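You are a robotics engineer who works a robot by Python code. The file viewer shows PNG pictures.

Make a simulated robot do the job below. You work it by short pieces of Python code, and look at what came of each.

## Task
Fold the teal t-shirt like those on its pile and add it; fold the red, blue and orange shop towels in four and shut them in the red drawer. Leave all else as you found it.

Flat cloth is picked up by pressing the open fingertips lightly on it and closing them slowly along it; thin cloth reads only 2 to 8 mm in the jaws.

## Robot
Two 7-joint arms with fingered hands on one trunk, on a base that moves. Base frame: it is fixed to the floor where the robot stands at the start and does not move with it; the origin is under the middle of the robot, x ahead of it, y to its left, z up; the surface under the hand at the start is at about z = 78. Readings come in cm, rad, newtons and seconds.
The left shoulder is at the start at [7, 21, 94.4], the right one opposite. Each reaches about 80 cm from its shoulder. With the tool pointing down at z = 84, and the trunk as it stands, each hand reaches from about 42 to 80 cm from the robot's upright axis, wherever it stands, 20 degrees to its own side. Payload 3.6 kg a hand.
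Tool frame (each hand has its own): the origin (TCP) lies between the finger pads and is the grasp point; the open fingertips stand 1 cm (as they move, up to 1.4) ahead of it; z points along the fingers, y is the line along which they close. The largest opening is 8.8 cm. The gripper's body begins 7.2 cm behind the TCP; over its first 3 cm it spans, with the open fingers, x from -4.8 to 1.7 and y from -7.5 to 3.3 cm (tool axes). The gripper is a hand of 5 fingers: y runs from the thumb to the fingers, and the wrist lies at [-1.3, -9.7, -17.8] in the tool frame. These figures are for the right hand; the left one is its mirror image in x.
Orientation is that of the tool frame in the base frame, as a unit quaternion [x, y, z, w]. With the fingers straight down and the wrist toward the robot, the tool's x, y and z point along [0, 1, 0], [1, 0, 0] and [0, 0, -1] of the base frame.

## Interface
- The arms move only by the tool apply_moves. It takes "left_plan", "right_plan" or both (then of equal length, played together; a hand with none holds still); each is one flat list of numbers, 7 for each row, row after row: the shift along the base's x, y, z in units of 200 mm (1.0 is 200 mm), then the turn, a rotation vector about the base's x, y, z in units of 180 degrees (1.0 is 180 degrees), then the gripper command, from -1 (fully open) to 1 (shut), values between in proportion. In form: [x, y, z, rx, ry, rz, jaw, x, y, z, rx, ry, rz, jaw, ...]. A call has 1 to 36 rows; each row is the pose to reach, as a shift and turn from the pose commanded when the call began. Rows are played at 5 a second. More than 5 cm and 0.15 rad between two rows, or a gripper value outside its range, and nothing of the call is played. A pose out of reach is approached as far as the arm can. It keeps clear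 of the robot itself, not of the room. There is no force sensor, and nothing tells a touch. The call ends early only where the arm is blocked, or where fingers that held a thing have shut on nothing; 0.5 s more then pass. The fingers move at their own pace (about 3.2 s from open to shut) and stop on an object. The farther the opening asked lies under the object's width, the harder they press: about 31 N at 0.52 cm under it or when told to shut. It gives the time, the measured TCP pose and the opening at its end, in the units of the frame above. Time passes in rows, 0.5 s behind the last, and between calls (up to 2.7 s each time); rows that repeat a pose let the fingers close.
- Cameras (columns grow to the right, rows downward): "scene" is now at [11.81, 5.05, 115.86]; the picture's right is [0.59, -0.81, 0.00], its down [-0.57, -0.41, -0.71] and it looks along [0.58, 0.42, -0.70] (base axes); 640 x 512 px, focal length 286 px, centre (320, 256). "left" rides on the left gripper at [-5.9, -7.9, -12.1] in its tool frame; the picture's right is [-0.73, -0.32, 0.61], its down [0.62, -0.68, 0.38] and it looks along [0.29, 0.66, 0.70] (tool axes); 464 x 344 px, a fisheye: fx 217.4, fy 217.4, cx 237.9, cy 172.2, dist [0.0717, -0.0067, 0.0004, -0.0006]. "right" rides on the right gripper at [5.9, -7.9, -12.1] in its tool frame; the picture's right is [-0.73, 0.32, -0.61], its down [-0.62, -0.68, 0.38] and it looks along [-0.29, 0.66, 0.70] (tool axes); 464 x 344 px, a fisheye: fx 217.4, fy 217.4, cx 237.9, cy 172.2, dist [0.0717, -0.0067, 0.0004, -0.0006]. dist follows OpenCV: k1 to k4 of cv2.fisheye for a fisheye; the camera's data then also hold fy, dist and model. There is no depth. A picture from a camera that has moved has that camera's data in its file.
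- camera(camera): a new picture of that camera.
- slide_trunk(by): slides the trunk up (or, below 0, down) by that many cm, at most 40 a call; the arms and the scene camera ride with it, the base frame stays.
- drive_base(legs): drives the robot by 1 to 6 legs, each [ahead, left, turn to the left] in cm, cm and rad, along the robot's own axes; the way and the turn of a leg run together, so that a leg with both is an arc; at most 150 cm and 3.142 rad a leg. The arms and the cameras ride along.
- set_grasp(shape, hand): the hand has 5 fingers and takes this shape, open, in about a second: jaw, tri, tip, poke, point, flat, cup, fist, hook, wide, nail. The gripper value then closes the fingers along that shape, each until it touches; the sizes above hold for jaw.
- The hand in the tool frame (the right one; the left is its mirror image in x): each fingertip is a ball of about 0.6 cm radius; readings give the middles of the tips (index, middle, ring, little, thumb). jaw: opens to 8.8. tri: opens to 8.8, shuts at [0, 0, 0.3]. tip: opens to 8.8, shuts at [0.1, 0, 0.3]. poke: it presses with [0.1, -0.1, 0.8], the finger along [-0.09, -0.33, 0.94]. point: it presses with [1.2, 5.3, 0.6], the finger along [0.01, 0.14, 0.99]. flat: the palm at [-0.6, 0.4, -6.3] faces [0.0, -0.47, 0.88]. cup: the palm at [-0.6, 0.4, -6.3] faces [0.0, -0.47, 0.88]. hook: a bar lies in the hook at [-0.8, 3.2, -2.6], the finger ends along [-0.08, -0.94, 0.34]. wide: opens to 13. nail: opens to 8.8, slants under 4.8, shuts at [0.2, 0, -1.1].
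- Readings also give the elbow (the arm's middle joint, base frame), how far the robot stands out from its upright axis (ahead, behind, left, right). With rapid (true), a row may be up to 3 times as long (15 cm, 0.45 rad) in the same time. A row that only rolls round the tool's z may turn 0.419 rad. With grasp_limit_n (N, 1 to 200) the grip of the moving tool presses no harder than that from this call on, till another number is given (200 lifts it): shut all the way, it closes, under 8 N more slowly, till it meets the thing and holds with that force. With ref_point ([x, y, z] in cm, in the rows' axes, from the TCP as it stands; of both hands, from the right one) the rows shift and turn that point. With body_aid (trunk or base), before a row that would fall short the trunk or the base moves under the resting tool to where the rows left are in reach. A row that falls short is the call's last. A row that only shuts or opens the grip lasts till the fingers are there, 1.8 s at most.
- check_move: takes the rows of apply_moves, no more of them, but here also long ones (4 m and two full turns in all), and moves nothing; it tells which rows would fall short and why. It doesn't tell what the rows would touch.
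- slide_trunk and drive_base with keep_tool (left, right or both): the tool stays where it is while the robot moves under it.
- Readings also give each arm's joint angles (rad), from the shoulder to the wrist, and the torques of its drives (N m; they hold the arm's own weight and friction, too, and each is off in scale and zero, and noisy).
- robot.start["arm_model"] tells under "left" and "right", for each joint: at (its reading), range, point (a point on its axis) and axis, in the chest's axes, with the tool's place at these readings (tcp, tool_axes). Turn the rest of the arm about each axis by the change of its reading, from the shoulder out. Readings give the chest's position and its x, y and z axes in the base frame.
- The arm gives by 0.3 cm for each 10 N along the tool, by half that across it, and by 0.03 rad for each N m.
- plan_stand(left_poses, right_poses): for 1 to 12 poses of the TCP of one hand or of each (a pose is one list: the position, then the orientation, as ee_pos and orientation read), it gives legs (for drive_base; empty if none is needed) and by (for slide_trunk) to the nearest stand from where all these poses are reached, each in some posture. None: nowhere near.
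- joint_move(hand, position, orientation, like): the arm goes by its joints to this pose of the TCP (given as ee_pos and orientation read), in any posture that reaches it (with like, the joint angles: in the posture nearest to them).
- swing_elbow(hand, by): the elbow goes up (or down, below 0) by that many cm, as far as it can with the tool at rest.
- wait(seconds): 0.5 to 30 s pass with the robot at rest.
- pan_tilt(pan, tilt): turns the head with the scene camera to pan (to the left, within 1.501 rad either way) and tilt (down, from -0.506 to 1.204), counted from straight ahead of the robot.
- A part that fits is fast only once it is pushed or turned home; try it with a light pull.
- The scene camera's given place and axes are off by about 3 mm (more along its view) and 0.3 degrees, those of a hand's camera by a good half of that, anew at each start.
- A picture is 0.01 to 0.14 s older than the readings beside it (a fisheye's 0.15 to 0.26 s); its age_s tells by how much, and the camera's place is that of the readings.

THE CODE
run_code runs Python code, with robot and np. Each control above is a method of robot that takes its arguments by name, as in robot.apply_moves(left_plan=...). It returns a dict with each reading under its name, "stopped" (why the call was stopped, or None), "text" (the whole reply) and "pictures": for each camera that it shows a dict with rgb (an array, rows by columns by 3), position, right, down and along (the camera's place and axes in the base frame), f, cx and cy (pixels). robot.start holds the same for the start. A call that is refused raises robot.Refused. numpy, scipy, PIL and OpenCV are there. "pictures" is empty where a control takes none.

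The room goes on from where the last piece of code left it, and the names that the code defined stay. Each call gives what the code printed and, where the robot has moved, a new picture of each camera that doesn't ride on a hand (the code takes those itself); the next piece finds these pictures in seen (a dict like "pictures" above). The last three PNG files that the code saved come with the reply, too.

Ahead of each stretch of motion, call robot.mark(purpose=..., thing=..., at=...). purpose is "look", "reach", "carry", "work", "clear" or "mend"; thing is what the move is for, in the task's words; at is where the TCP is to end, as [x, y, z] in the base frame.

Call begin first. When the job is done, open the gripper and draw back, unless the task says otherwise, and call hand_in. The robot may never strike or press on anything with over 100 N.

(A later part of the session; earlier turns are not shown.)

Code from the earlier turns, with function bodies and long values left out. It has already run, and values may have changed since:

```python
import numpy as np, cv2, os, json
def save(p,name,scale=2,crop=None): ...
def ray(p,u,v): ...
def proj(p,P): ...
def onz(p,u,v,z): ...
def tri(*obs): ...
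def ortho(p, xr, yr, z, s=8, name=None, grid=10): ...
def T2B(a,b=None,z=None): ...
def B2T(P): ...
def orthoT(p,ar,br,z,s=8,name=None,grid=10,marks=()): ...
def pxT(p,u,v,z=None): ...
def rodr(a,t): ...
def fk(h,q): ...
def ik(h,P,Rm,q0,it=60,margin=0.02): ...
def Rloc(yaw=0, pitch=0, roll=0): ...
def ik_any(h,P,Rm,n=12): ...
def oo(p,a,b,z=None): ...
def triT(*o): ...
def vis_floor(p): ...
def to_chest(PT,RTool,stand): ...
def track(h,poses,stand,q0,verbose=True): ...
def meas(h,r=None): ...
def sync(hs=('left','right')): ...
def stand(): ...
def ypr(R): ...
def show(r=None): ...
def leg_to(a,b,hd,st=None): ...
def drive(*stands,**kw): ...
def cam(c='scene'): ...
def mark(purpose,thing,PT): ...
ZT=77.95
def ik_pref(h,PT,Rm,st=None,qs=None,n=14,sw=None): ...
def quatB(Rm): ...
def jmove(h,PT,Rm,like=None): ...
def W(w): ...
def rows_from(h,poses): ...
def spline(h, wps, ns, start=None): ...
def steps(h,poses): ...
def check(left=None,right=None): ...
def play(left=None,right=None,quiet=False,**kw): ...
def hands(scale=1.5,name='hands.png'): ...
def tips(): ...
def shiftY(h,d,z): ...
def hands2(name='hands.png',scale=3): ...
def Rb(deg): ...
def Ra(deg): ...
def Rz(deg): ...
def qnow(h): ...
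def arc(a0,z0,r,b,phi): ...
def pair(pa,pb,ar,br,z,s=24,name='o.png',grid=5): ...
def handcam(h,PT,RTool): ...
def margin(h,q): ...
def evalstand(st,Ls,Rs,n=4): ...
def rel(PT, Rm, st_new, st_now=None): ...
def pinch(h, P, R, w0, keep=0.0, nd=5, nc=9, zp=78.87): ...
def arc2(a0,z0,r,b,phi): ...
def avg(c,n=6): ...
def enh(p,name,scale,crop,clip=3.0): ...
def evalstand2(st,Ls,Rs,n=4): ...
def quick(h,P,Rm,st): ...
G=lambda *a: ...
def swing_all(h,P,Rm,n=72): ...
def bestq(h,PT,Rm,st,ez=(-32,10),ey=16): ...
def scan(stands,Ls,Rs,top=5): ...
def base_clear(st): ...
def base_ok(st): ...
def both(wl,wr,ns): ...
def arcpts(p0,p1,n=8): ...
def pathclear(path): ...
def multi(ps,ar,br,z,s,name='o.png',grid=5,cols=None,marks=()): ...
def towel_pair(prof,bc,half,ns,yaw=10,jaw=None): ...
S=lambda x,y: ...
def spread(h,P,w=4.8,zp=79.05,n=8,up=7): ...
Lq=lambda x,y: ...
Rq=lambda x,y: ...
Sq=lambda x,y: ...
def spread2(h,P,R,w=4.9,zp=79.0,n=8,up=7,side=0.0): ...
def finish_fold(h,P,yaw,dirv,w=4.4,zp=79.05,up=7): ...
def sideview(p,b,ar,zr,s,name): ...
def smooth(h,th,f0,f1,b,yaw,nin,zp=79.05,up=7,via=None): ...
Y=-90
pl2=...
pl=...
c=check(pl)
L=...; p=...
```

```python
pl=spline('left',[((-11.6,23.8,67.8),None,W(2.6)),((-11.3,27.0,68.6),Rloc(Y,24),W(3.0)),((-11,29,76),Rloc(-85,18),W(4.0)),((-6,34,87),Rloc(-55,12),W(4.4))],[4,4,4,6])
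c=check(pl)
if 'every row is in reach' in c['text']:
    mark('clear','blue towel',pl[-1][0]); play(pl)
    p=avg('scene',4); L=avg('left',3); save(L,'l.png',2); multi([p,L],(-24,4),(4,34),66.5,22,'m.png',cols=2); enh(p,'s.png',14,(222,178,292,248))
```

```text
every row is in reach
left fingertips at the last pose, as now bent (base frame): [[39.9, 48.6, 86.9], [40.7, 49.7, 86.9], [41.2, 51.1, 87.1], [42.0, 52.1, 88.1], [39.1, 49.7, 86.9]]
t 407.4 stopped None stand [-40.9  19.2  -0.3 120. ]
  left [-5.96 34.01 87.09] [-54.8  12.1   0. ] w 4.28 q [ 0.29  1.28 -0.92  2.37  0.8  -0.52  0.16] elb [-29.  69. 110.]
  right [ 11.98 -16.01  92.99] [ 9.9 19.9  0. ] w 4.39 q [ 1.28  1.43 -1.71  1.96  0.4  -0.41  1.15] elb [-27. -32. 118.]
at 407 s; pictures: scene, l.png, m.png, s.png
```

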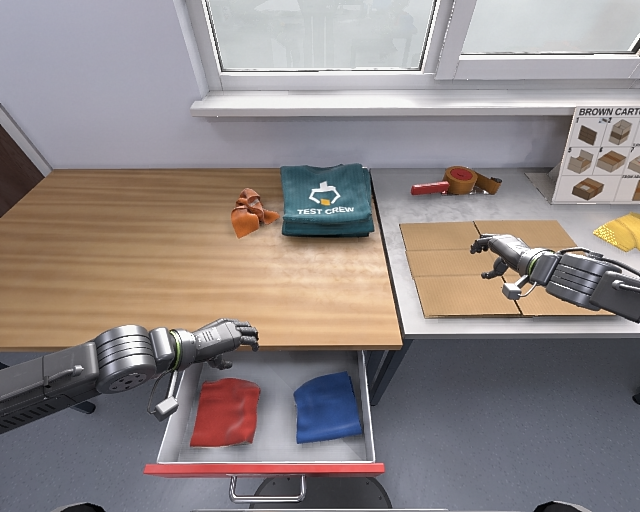

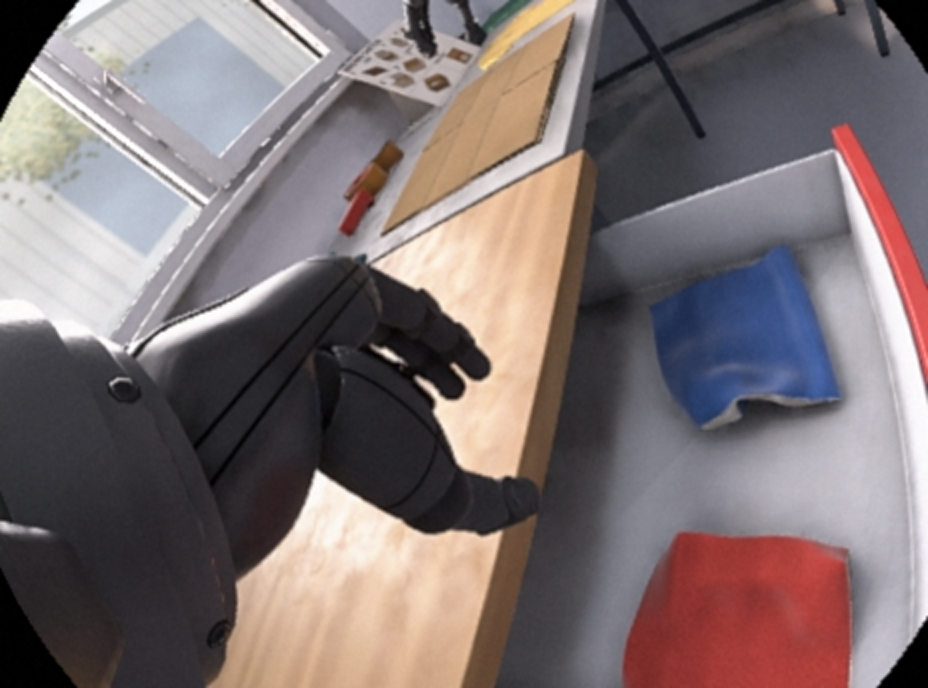

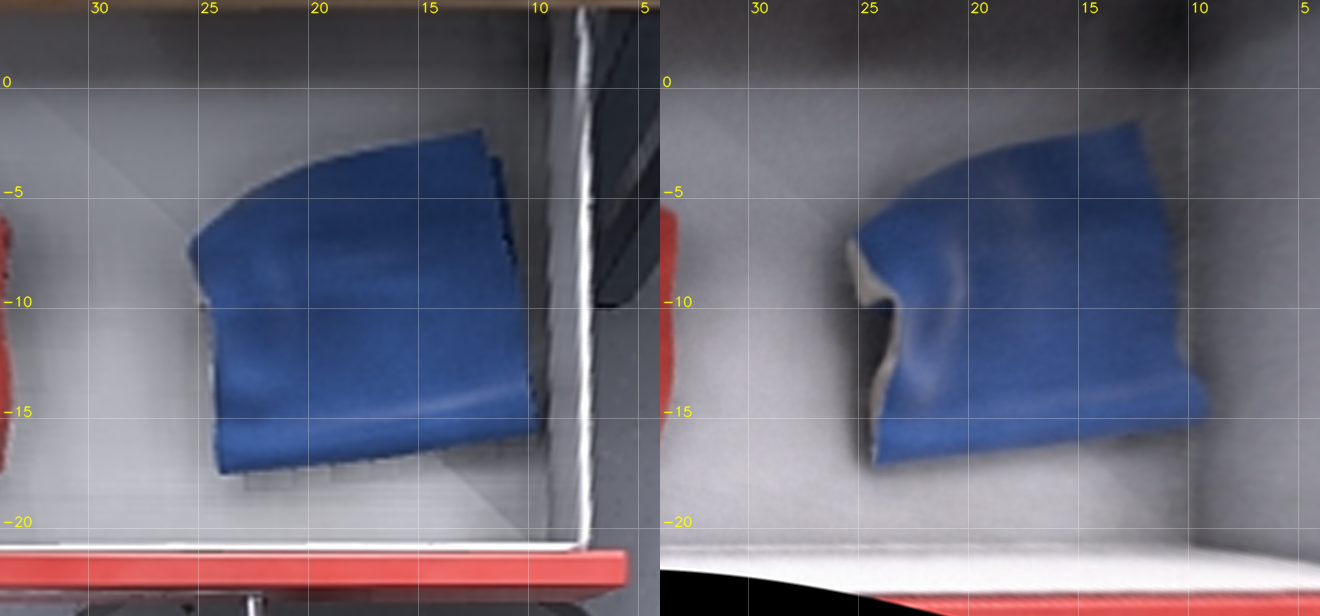

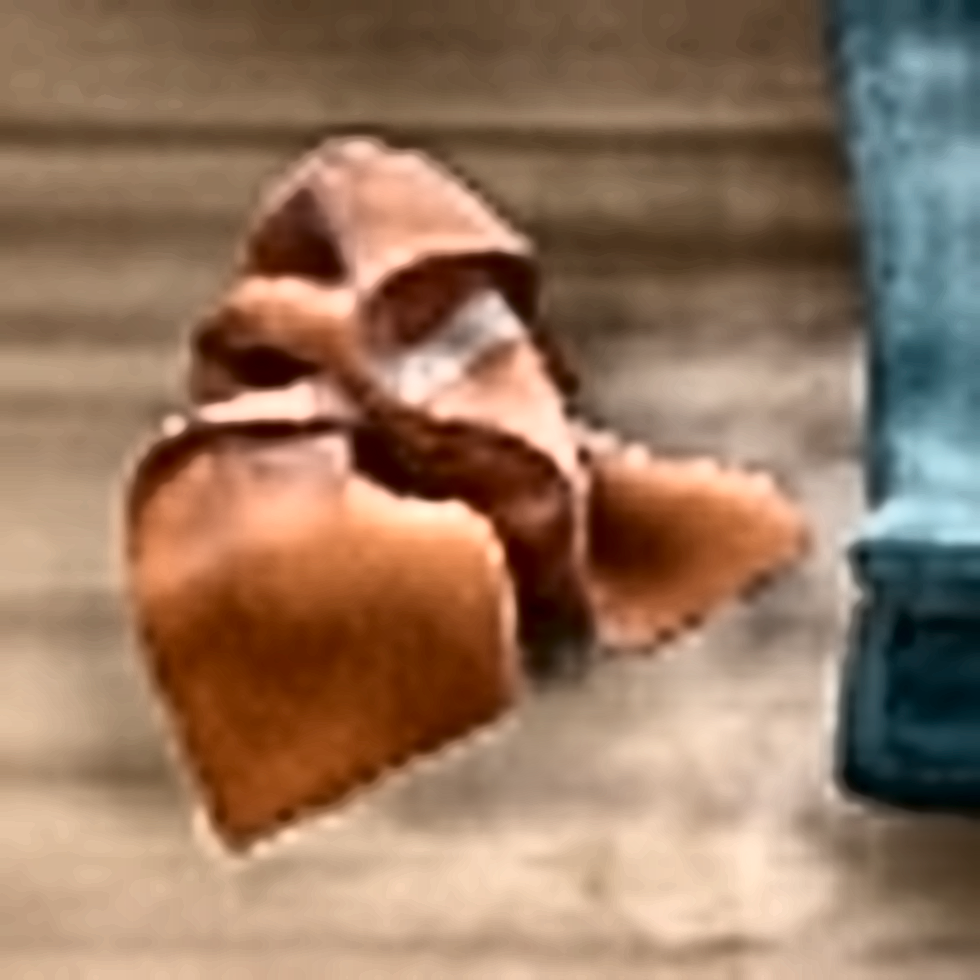

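```python
for pt in (0,8):
  for yw in (23,10):
    Ls=[((37,44.0,78.8),Rloc(yw,pt)),((36,42,118),Rloc(0,60)),((7,68,80),Rloc(-20,0))]
    print(pt,yw); scan(G([-33,-35,-37],[30,35,40,45,50],[0,8,15],[108,112,116,120,124]),Ls,[],top=4)
print('right hand')
Rs=[((37,43.5,78.8),Rloc(0,0)),((36,42,118),Rloc(0,60)),((7,68,80),Rloc(0,0))]
scan(G([-25,-29,-33,-36],[55,60,65,70],[-10,0,10],[112,116,120,124]),[],Rs,top=6);
```

```text
0 23
   (0.44, (-35, 30, 0, 108), [0.46, 0.44, 0.45])
   (0.43, (-33, 30, 0, 112), [0.5, 0.43, 0.45])
   (0.43, (-33, 30, 0, 116), [0.43, 0.49, 0.52])
   (0.38, (-33, 30, 0, 108), [0.46, 0.38, 0.39])
0 10
   (0.49, (-33, 30, 0, 116), [0.5, 0.49, 0.52])
   (0.44, (-35, 30, 0, 108), [0.53, 0.44, 0.45])
   (0.43, (-33, 30, 0, 112), [0.6, 0.43, 0.45])
   (0.42, (-35, 30, 0, 112), [0.42, 0.48, 0.51])
8 23
   (0.49, (-33, 30, 0, 116), [0.53, 0.49, 0.52])
   (0.48, (-35, 30, 0, 112), [0.52, 0.48, 0.51])
   (0.45, (-33, 30, 8, 108), [0.45, 0.46, 0.46])
   (0.44, (-35, 30, 0, 108), [0.47, 0.44, 0.45])
8 10
   (0.5, (-33, 30, 0, 120), [0.5, 0.56, 0.61])
   (0.5, (-37, 30, 0, 108), [0.53, 0.5, 0.51])
   (0.49, (-33, 30, 0, 116), [0.66, 0.49, 0.52])
   (0.48, (-33, 30, 8, 112), [0.51, 0.48, 0.52])
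right hand
   (0.28, (-25, 70, 10, 124), [0.85, 0.31, 0.28])
   (0.26, (-25, 70, 0, 124), [0.84, 0.43, 0.26])
   (0.26, (-36, 65, 0, 112), [0.35, 0.65, 0.26])
   (0.23, (-29, 70, -10, 112), [0.66, 0.68, 0.23])
   (0.23, (-33, 65, 0, 112), [0.67, 0.58, 0.23])
   (0.23, (-36, 60, 10, 112), [0.71, 0.48, 0.23])
at 407 s; pictures: none, as the robot has not moved
```

```python
Rs=[((36.5,43.4,78.8),Rloc(-5,0)),((34,48,117),Rloc(10,55)),((36,82,117),Rloc(45,50)),((22,68,100),Rloc(50,30)),((10,52,80),Rloc(50,0))]
res=scan(G([-25,-28,-31,-34],[62,66,70,74],[-10,0,10],[116,120,124]),[],Rs,top=10)
res=scan(G([-25,-28,-31,-34],[62,66,70,74],[0],[120]),[],Rs,top=10)
```

```text
(0.51, (-31, 74, 0, 120), [0.55, 0.62, 0.8, 0.51, 0.53])
   (0.51, (-34, 62, 10, 124), [0.51, 0.56, 0.67, 0.62, 0.57])
   (0.5, (-25, 70, -10, 124), [0.63, 0.5, 0.52, 0.5, 0.53])
   (0.49, (-28, 74, -10, 120), [0.49, 0.65, 0.58, 0.55, 0.54])
   (0.49, (-31, 70, 0, 120), [0.61, 0.59, 0.68, 0.53, 0.49])
   (0.49, (-34, 66, 10, 124), [0.49, 0.56, 0.79, 0.57, 0.57])
   (0.49, (-34, 70, 10, 120), [0.64, 0.57, 0.91, 0.5, 0.49])
   (0.49, (-34, 74, 10, 120), [0.58, 0.61, 1.02, 0.49, 0.52])
   (0.48, (-25, 74, -10, 124), [0.58, 0.53, 0.64, 0.48, 0.56])
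   (0.48, (-31, 66, 0, 120), [0.63, 0.57, 0.56, 0.56, 0.48])
   (0.51, (-31, 74, 0, 120), [0.55, 0.62, 0.8, 0.51, 0.53])
   (0.49, (-31, 70, 0, 120), [0.61, 0.59, 0.68, 0.53, 0.49])
   (0.48, (-31, 66, 0, 120), [0.63, 0.57, 0.56, 0.56, 0.48])
   (0.43, (-31, 62, 0, 120), [0.63, 0.53, 0.43, 0.61, 0.49])
   (0.4, (-28, 70, 0, 120), [0.76, 0.46, 0.74, 0.41, 0.4])
   (0.39, (-28, 62, 0, 120), [0.69, 0.45, 0.49, 0.49, 0.39])
   (0.39, (-28, 74, 0, 120), [0.79, 0.5, 0.85, 0.39, 0.43])
   (0.38, (-28, 66, 0, 120), [0.73, 0.44, 0.62, 0.44, 0.38])
   (0.31, (-34, 62, 0, 120), [0.31, 0.61, 0.35, 0.74, 0.59])
   (0.31, (-34, 66, 0, 120), [0.31, 0.7, 0.49, 0.69, 0.58])
at 407 s; pictures: none, as the robot has not moved
```

```python
S4=(-31,68,0)
Pl,Rl_=rel((13,106,92),Rloc(-15,22),S4); Pr,Rr_=rel((33.5,43.4,90),Rloc(-5,3),S4); print(Pl,Pr)
pl,pr=both([(Pl,Rl_,W(4.0))],[(Pr,Rr_,W(3.8))],[10])
c=check(pl,pr); pathclear([S4])
if 'every row is in reach' in c['text']:
    mark('reach','orange towel',(33.5,43.4,90))
    play(pl,pr); drive(S4)
    p=avg('scene',4); R=avg('right',6)
    multi([p,R],(28,58),(26,54),ZT+0.4,22,'m.png',cols=2); save(R,'r.png',3)
```

```text
[ 3.34495476 56.98138205 92.        ] [23.50595777 -5.72861682 90.        ]
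every row is in reach
left fingertips at the last pose, as now bent (base frame): [[46.2, 73.5, 92.7], [46.2, 74.9, 92.8], [46.1, 76.3, 93.1], [46.0, 77.5, 94.1], [41.0, 74.2, 90.7]]
right fingertips at the last pose, as now bent (base frame): [[79.7, 18.3, 89.8], [79.9, 16.9, 89.8], [80.1, 15.5, 90.1], [80.3, 14.2, 91.2], [74.2, 17.1, 89.5]]
(-31, 68, 0) [20.2, 20.8, 22.7, 25.7, 29.6, 34.0, 38.9, 33.1]
t 410.9 stopped None stand [-40.9  19.2  -0.3 120. ]
  left [ 3.32 56.93 92.  ] [-15.4  22.    0. ] w 4.01 q [ 0.55  1.72 -1.19  2.1  -0.51 -0.19  1.96] elb [-34.  71. 122.]
  right [23.52 -5.76 90.01] [-5.4  2.9  0.2] w 3.82 q [ 1.44  0.78 -1.77  1.46  0.85 -0.85  1.13] elb [-11. -22. 116.]
t 414.4 stopped None stand [-32.2  67.8   0.4 120. ]
  left [ 12.25 106.56  91.98] [-14.7  22.   -0.1] w 4.01 q [ 0.55  1.71 -1.18  2.1  -0.5  -0.19  1.96] elb [-25. 120. 122.]
  right [33.06 44.11 90.  ] [-4.8  2.9  0.1] w 3.82 q [ 1.44  0.78 -1.77  1.46  0.85 -0.85  1.13] elb [ -1.  28. 116.]
at 414 s; pictures: scene, m.png, r.png
```

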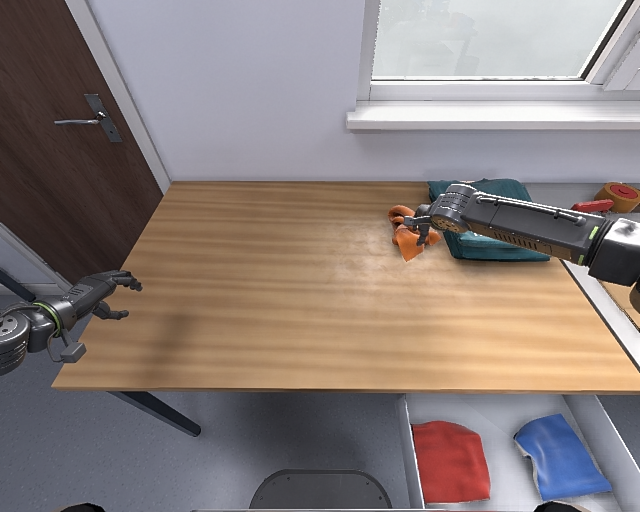

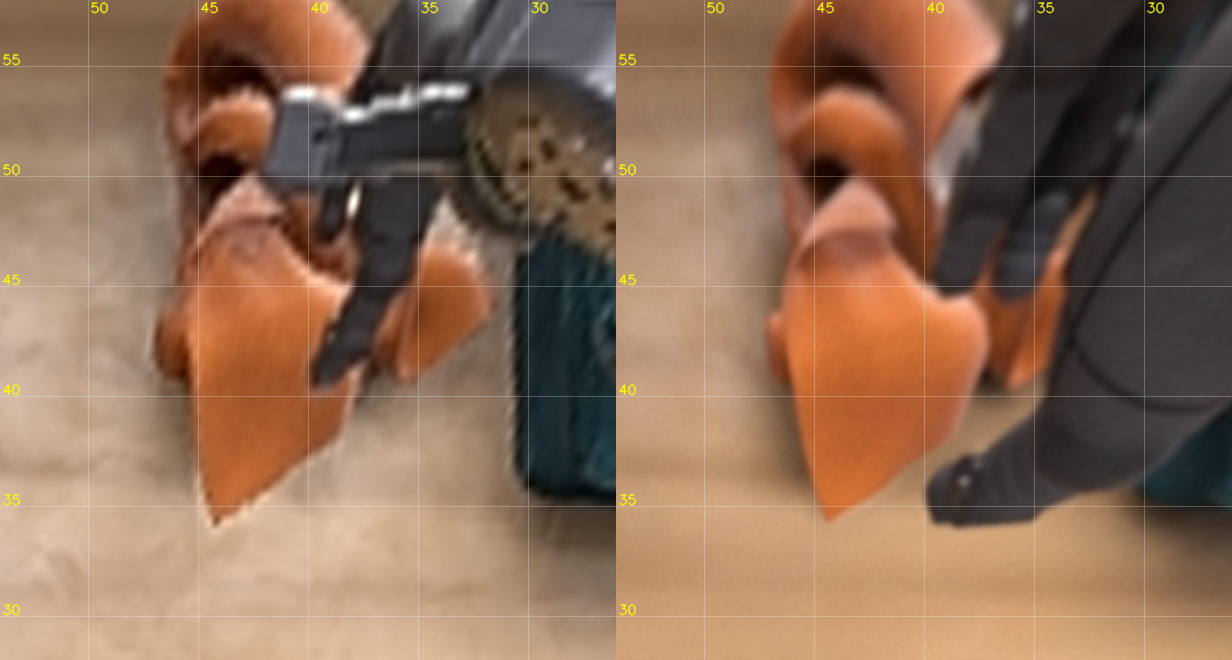

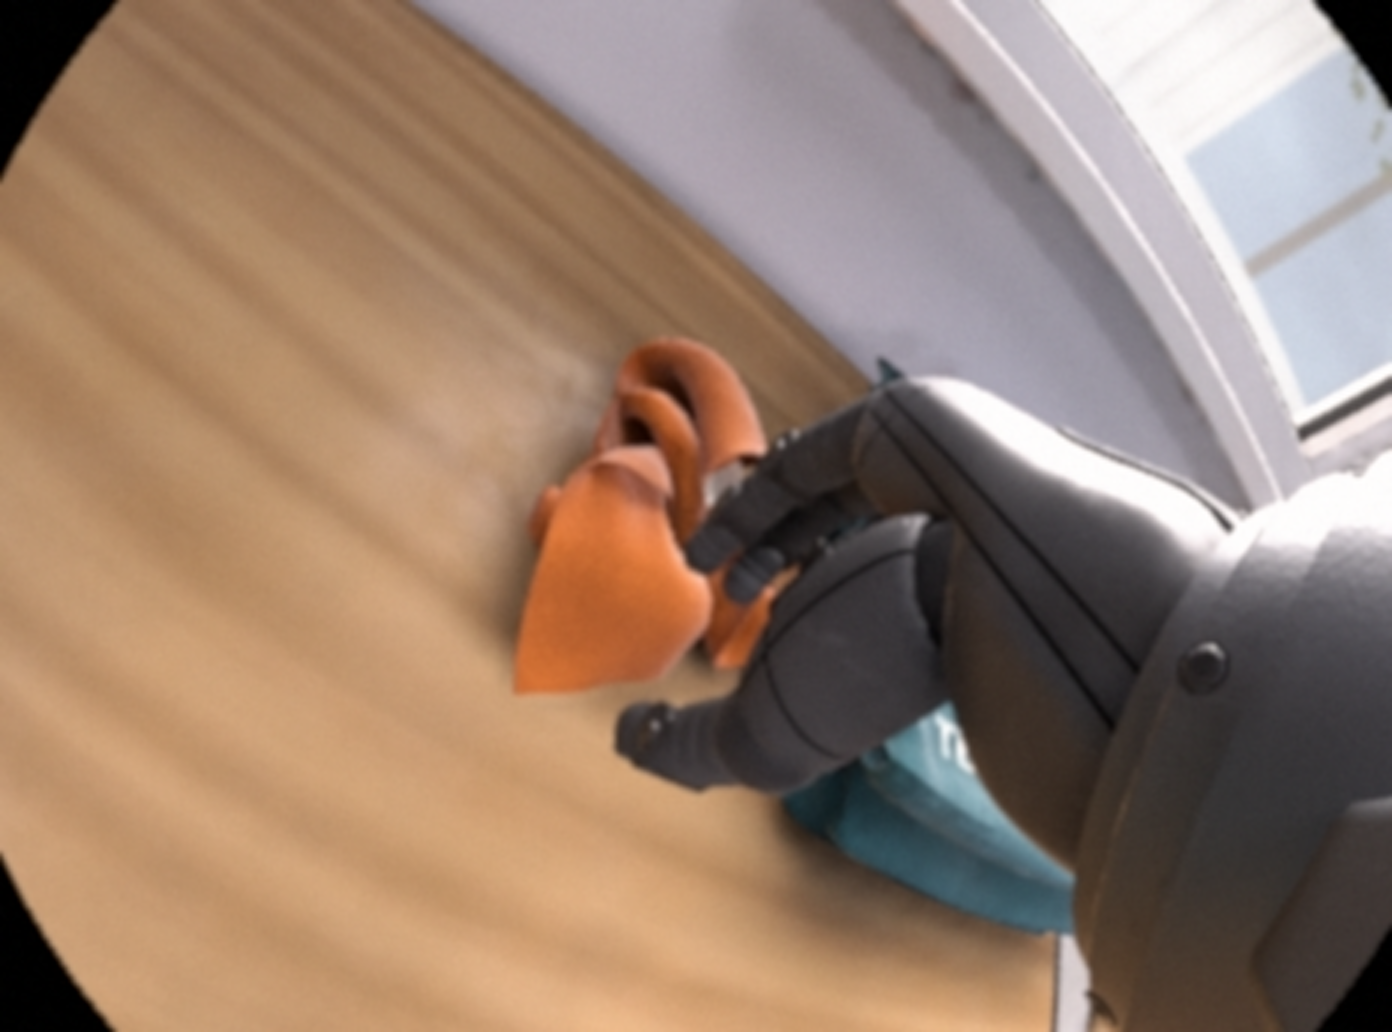

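```python
RC=Rloc(-5,0); PC=np.array([37.3,43.7])
pr=pinch('right',PC,RC,3.3,keep=-0.6,nd=7,nc=7,zp=78.78)
lift=spline('right',[((36.5,45,86),Rloc(0,8),1),((35,52,102),Rloc(12,32),1),((34,66,116),Rloc(30,48),1),((35,80,119),Rloc(45,52),1)],[4,6,7,6],start=pr[-1])
c=check(None,pr[:10]+lift)
if 'every row is in reach' in c['text']:
    mark('reach','orange towel',(*PC,78.8)); r=play(None,pr,grasp_limit_n=12); tips()
    if r['right_grip_width']>0.45:
        mark('work','orange towel',lift[-1][0]); play(None,lift); tips()
    p=avg('scene',3); enh(p,'s.png',4,(180,80,460,300)); hands()
```

```text
every row is in reach
right fingertips at the last pose, as now bent (base frame): [[69.8, 105.3, 120.8], [70.9, 104.6, 120.8], [72.0, 103.7, 121.0], [72.8, 102.4, 121.8], [68.5, 102.5, 116.8]]
t 420.2 stopped None stand [-32.2  67.8   0.4 119.9]
  left [ 12.21 106.56  92.01] [-14.7  22.   -0.1] w 4.01 q [ 0.55  1.72 -1.18  2.1  -0.5  -0.19  1.95] elb [-25. 120. 122.]
  right [36.74 43.8  79.  ] [-5.2  0.3 -0. ] w 1.15 q [ 1.24  0.51 -1.8   0.92  0.98 -0.59  0.95] elb [  2.  35. 110.]
   left [[-0.46, 2.61, 0.34], [0.94, 2.62, 0.35], [2.37, 2.67, -0.02], [3.44, 2.93, -0.98], [0.04, -2.74, 0.29]] [4.47, 9.81, 4.68, 0.42, -0.03, -0.21, 0.05]
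   right [[0.51, 0.89, 0.17], [-1.04, 1.07, 0.1], [-2.32, 0.85, -0.1], [-3.59, 0.9, -1.03], [-0.03, -0.25, 0.02]] [11.49, 1.36, 1.34, 0.02, 0.05, -0.43, -0.21]
t 425.4 stopped None stand [-32.2  67.8   0.4 120. ]
  left [ 12.22 106.53  92.01] [-14.7  22.    0.1] w 4.01 q [ 0.55  1.71 -1.19  2.1  -0.5  -0.2   1.96] elb [-25. 120. 122.]
  right [ 34.97  79.97 118.97] [45.1 51.8  0. ] w 0.8 q [ 1.56  0.33 -1.48  1.42  0.3  -0.33  1.23] elb [  6.  40. 120.]
   left [[-0.46, 2.61, 0.34], [0.94, 2.62, 0.35], [2.37, 2.67, -0.02], [3.44, 2.93, -0.98], [0.04, -2.74, 0.29]] [4.54, 9.95, 4.47, 0.48, -0.07, -0.21, 0.13]
   right [[0.33, 0.93, 0.22], [-0.89, 0.98, 0.29], [-2.34, 0.56, 0.08], [-3.62, 0.75, -1.02], [-0.05, -0.3, 0.01]] [14.76, -0.85, 5.38, 0.15, -0.33, 0.14, -0.14]
at 429 s; pictures: scene, s.png, hands.png
```

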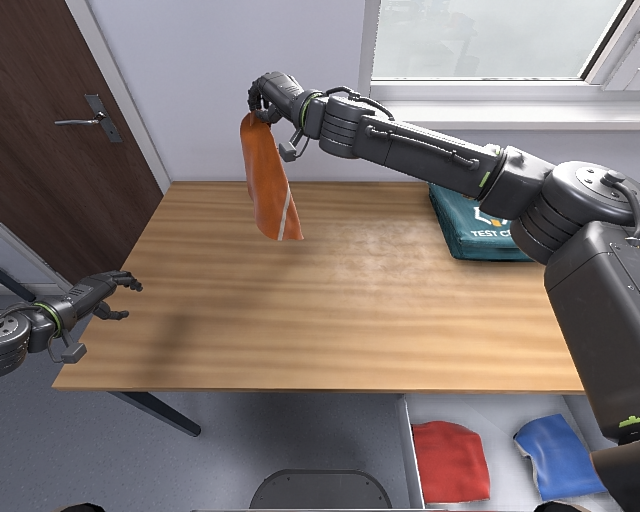

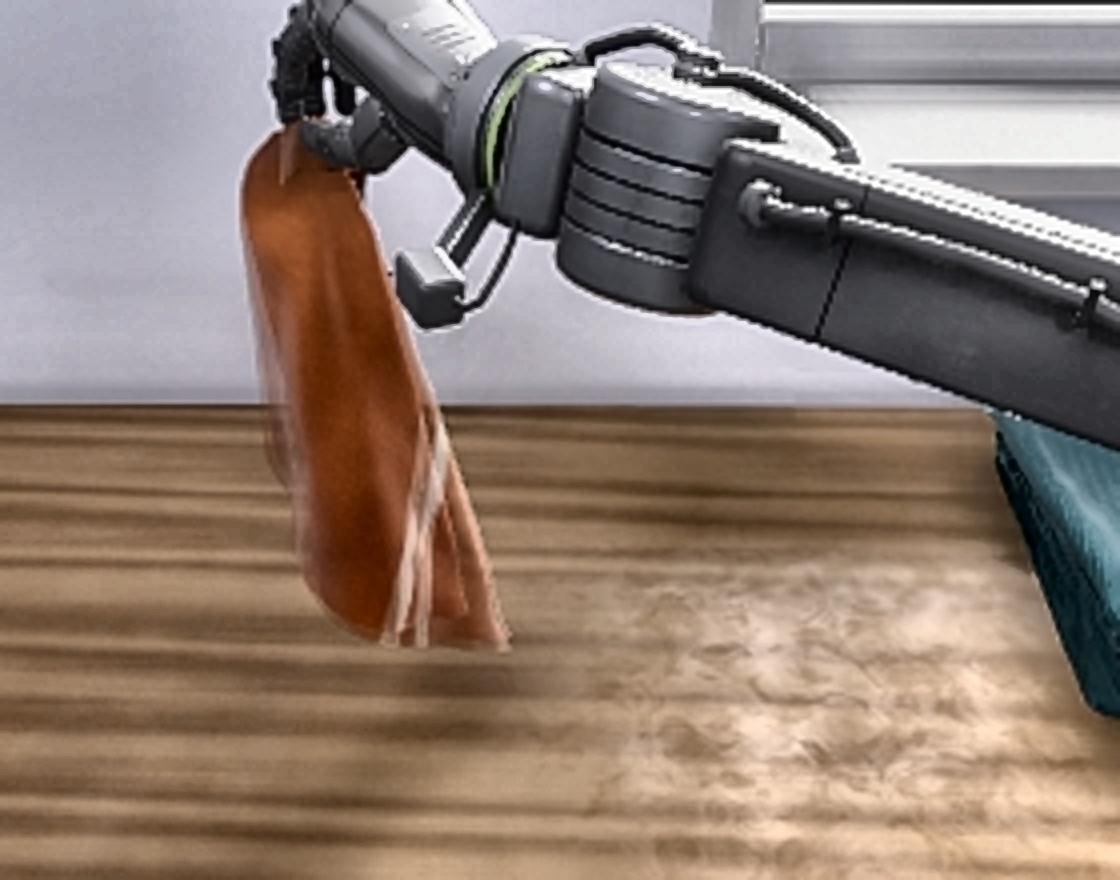

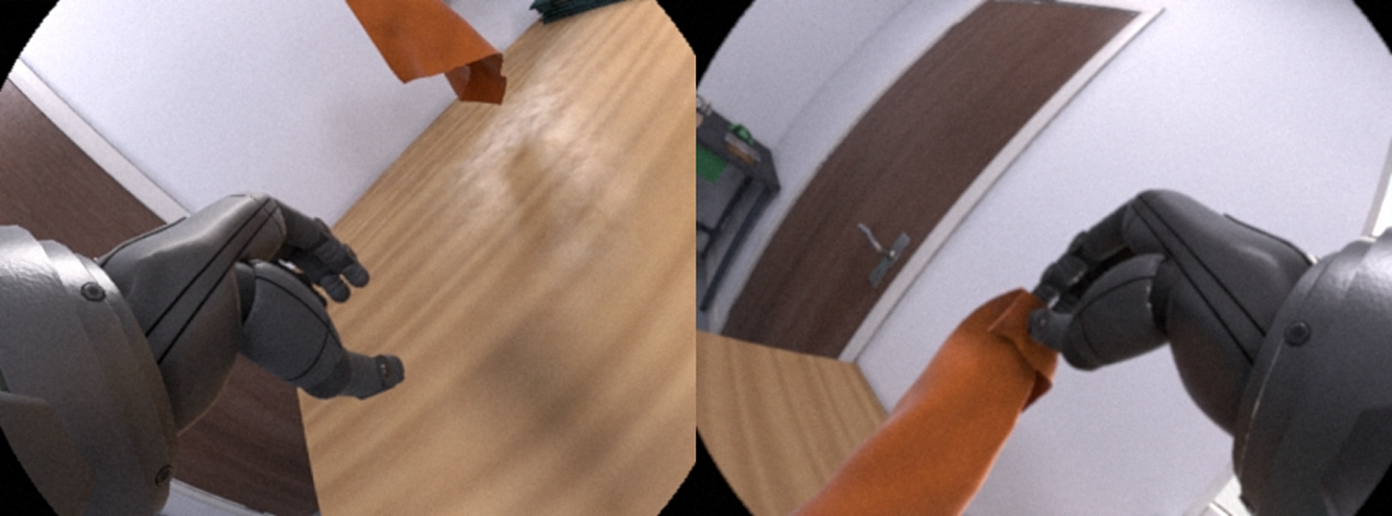

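```python
p=avg('scene',8); L=avg('left',8)
enh(p,'s.png',8,(225,100,320,250)); enh(L,'l.png',8,(215,0,360,90)); show()
```

```text
t 425.4 stopped None stand [-32.2  67.8   0.4 120. ]
  left [ 12.22 106.53  92.01] [-14.7  22.    0.1] w 4.01 q [ 0.55  1.71 -1.19  2.1  -0.5  -0.2   1.96] elb [-25. 120. 122.]
  right [ 34.97  79.97 118.97] [45.1 51.8  0. ] w 0.8 q [ 1.56  0.33 -1.48  1.42  0.3  -0.33  1.23] elb [  6.  40. 120.]
at 433 s; pictures: s.png, l.png
```

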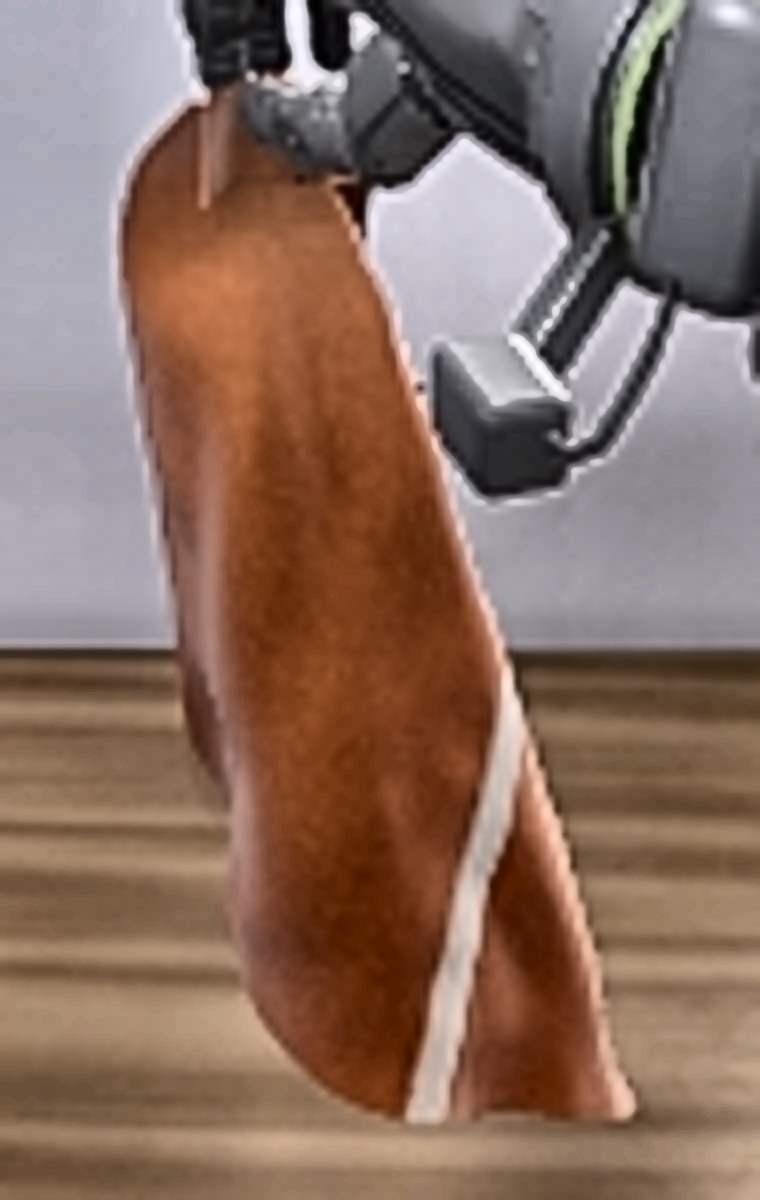

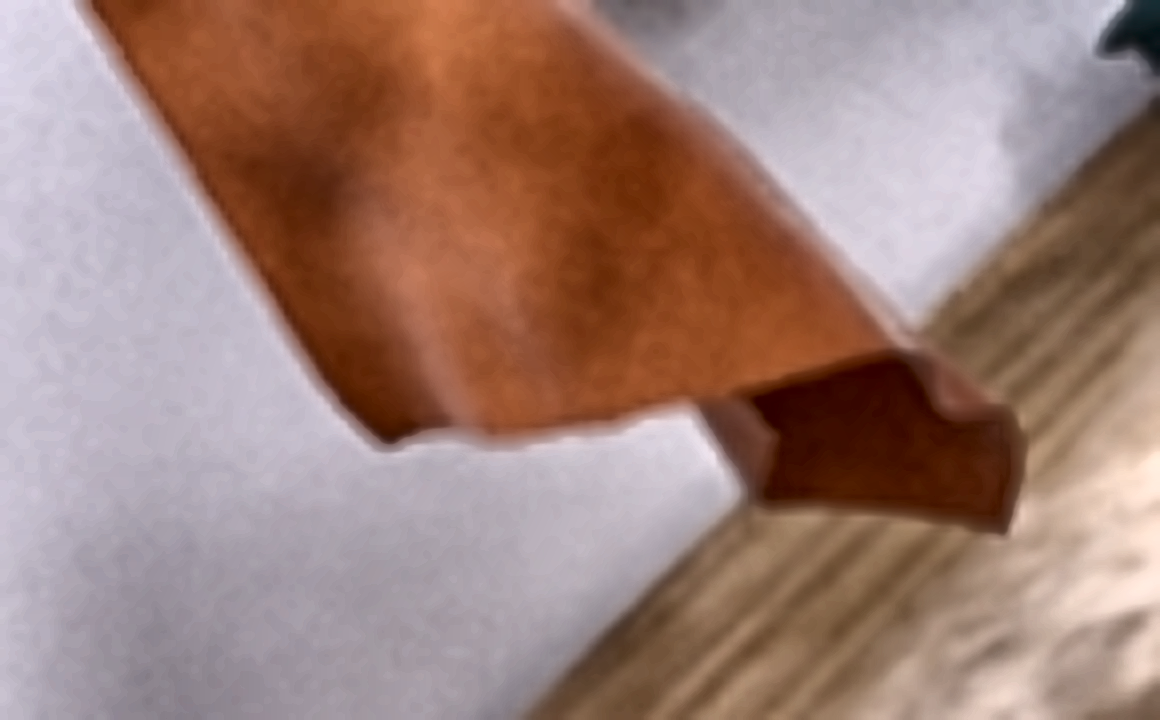

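```python
Sq=lambda x,y:(p,225+x/8,100+y/8); Lq=lambda x,y:(L,215+x/8,y/8)
for s_ in ((185,700),(195,745),(215,785),(228,810)): print('S1',s_,triT(Sq(*s_),Lq(388,445)))
print('C3',triT(Sq(632,1115),Lq(1007,530)))
for s_ in ((250,1000),(330,1090),(425,1120)): print('near bottom',s_,triT(Sq(*s_),Lq(900,350)),triT(Sq(*s_),Lq(690,402)))
print(B2T(L['position']),B2T(p['position']))
```

```text
S1 (185, 700) (array([42.5, 86.5, 96. ]), [5.8, 7.1])
S1 (195, 745) (array([41.4, 86.5, 95.6]), [3.3, 4.1])
S1 (215, 785) (array([40.8, 86.3, 95.2]), [0.5, 0.7])
S1 (228, 810) (array([40.4, 86.1, 94.9]), [1.2, 1.5])
C3 (array([39.4, 73.5, 82. ]), [0.5, 0.6])
near bottom (250, 1000) (array([29.7, 82.7, 93.2]), [10.8, 16.2]) (array([32.7, 84.1, 92.9]), [2.2, 3.2])
near bottom (330, 1090) (array([29.7, 81.3, 91.6]), [3.4, 5.1]) (array([32.2, 82.8, 91.6]), [5.2, 7.5])
near bottom (425, 1120) (array([31.1, 79.3, 90.3]), [1.1, 1.5]) (array([33.4, 80.9, 90.4]), [10.0, 14.1])
[ -0.78276545 103.89165163 100.23      ] [-18.48261084  68.42224124 140.88      ]
at 433 s; pictures: none, as the robot has not moved
```

```python
RG=Rloc(-15,0,-70); S1=np.array([18.3,66.5,95.2]); Ppre=S1-RG[:,2]*11
print(RG.round(2),Ppre,bestq('left',Ppre,RG,stand()),bestq('left',S1,RG,stand())[0],bestq('right',(18,58,119),Rloc(85,50),stand())[0])
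pl,pr=both([(Ppre,RG,W(5.5))],[((18,58,119),Rloc(85,50),None)],[16])
c=check(pl,pr)
if 'every row is in reach' in c['text']:
    mark('reach','orange towel',Ppre); play(pl,pr)
```

```text
[[ 0.09  0.97 -0.24]
 [ 0.33 -0.26 -0.91]
 [-0.94 -0.   -0.34]] [20.97531381 76.48440708 98.96222158] (0.75, array([ 0.68482957,  0.81012585, -0.82307796,  1.63829876,  2.0405314 ,
       -0.66018943,  0.25842905]), array([ 22.76572564,  41.563236  , -16.25708704])) 0.81 0.45
left hand would fall short: row 16 (row 16: joint 1, 2 at its end (1 is at the shoulder); short by 1.4 cm and 0.052 rad; another posture of the arm reaches the last pose; with body_aid the robot looks for a place from which the rows are in reach)
left fingertips at the last pose, as now bent (base frame): [[58.9, 96.4, 99.3], [58.9, 97.0, 98.0], [59.1, 97.7, 96.8], [59.3, 99.1, 96.0], [53.6, 96.9, 98.9]]
right fingertips at the last pose, as now bent (base frame): [[57.0, 79.1, 119.5], [58.3, 79.3, 119.6], [59.7, 79.1, 119.4], [61.1, 78.5, 120.2], [57.5, 78.2, 118.8]]
at 433 s; pictures: scene
```

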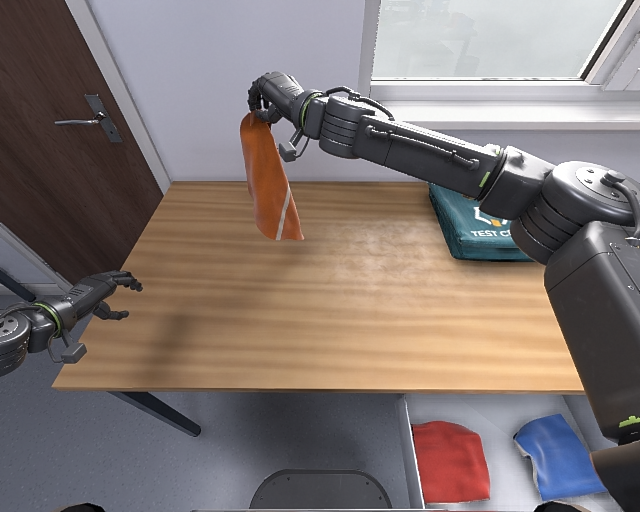

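```python
wr=[((24,66,119),Rloc(70,51),None),((18,58,119),Rloc(85,50),None)]
for via in (((20,96,94),Rloc(-15,-5,-10),W(5.5)),((22,94,96),Rloc(-30,0,-10),W(5.5)),((24,94,96),Rloc(-20,0,-25),W(5.5))):
    pl,pr=both([via,(Ppre,RG,W(5.5))],wr,[7,10])
    c=robot.check_move(left_plan=rows_from('left',pl),right_plan=rows_from('right',pr)); print(c['text'].split('\n')[0])
    if 'every row is in reach' in c['text']: break
if 'every row is in reach' in c['text']:
    mark('reach','orange towel',Ppre); play(pl,pr)
```

```text
every row is in reach
t 438.0 stopped None stand [-32.2  67.8   0.4 119.9]
  left [20.95 76.41 99.  ] [-15.2  -0.1 -69.7] w 5.54 q [ 0.46  0.58 -0.4   1.69  1.65 -0.94  0.42] elb [-11. 105.  97.]
  right [ 18.01  57.97 118.97] [85.1 50.   0. ] w 0.8 q [ 1.97  1.03 -2.    1.75  0.22  0.81  1.46] elb [ -7.  22. 126.]
at 438 s; pictures: scene
```

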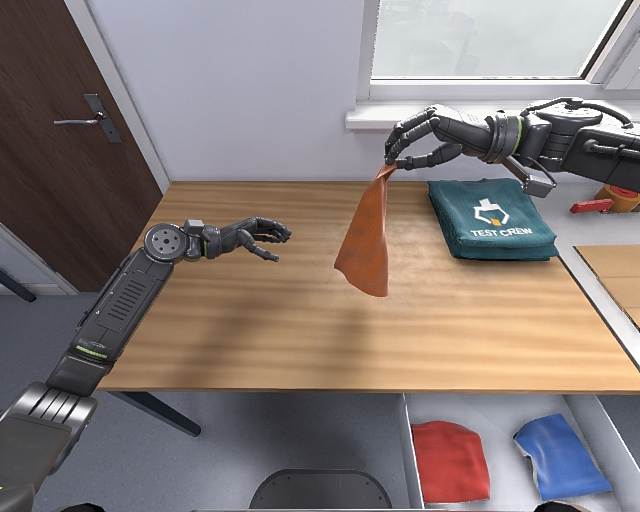

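```python
p=avg('scene',4); L=avg('left',4); R=avg('right',2)
enh(p,'s.png',7,(310,150,420,310)); save(L,'l.png',3); save(R,'r.png',2)
```

```text
at 440 s; pictures: s.png, l.png, r.png
```

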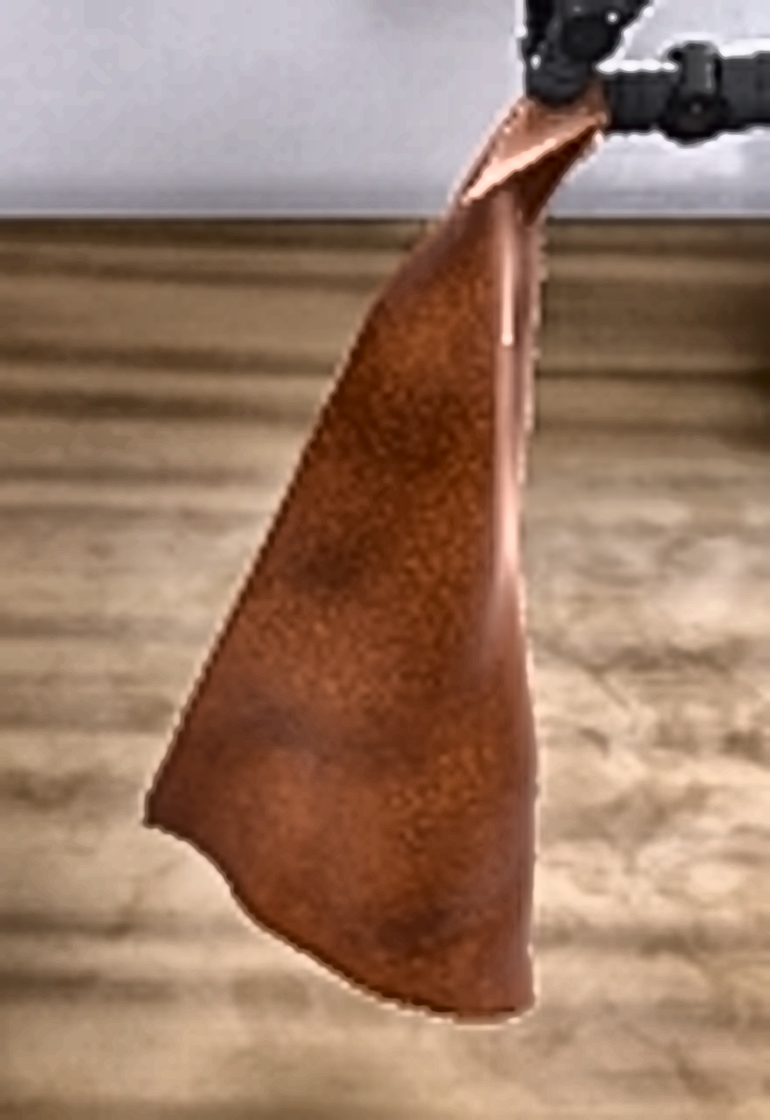

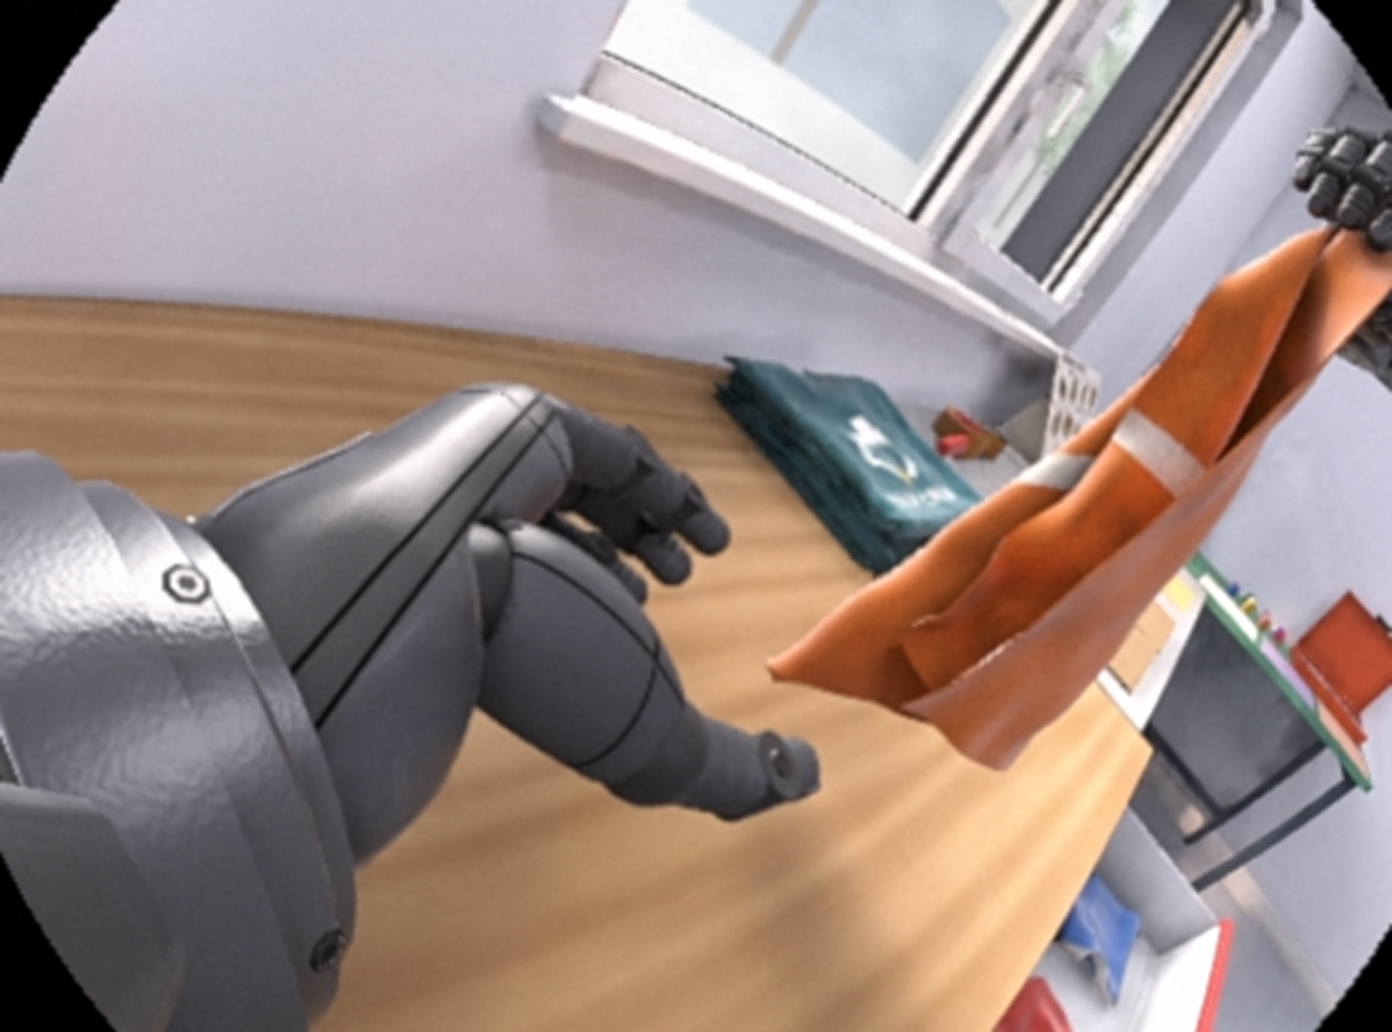

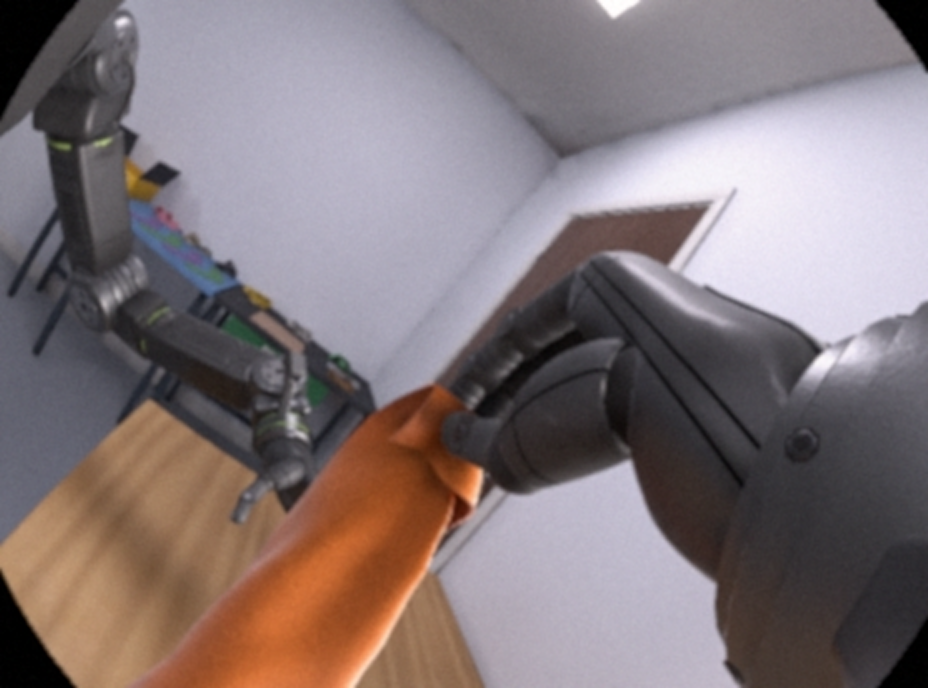

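```python
L=avg('left',6); p=avg('scene',4); enh(L,'l.png',8,(245,140,410,270))
Sq=lambda x,y:(p,310+x/7,150+y/7)
print('S1',triT(Sq(148,820),(L,905/3,712/3)))
for s_ in ((180,730),(215,650),(250,570),(290,480)):
    print('edge',s_,[triT(Sq(*s_),(L,x/3,y/3)) for x,y in ((960,675),(1020,630),(1100,570))])
print('bottom',triT(Sq(530,1000),(L,1003/3,768/3)),triT(Sq(400,1005),(L,1003/3,768/3)))
```

```text
S1 (array([18.3, 66.2, 95. ]), [0.5, 0.9])
edge (180, 730) [(array([18.5, 65.6, 97.9]), [3.7, 6.7]), (array([ 17.6,  65.5, 100.1]), [0.6, 1.2]), (array([ 16.4,  65.5, 102.9]), [6.1, 11.5])]
edge (215, 650) [(array([19.3, 65. , 98.6]), [9.9, 17.7]), (array([ 18.5,  64.8, 100.7]), [5.5, 9.9]), (array([ 17.3,  64.7, 103.4]), [0.2, 0.4])]
edge (250, 570) [(array([20. , 64.4, 99.4]), [16.1, 28.5]), (array([ 19.2,  64.1, 101.4]), [11.6, 20.5]), (array([ 18.1,  64. , 104.1]), [5.8, 10.2])]
edge (290, 480) [(array([ 20.7,  63.9, 100.5]), [23.3, 40.5]), (array([ 20. ,  63.4, 102.3]), [18.7, 32.0]), (array([ 18.8,  63.2, 104.8]), [12.6, 21.4])]
bottom (array([14.2, 55.2, 90.9]), [3.3, 4.2]) (array([13.8, 58.9, 92.4]), [0.6, 0.8])
at 440 s; pictures: l.png
```

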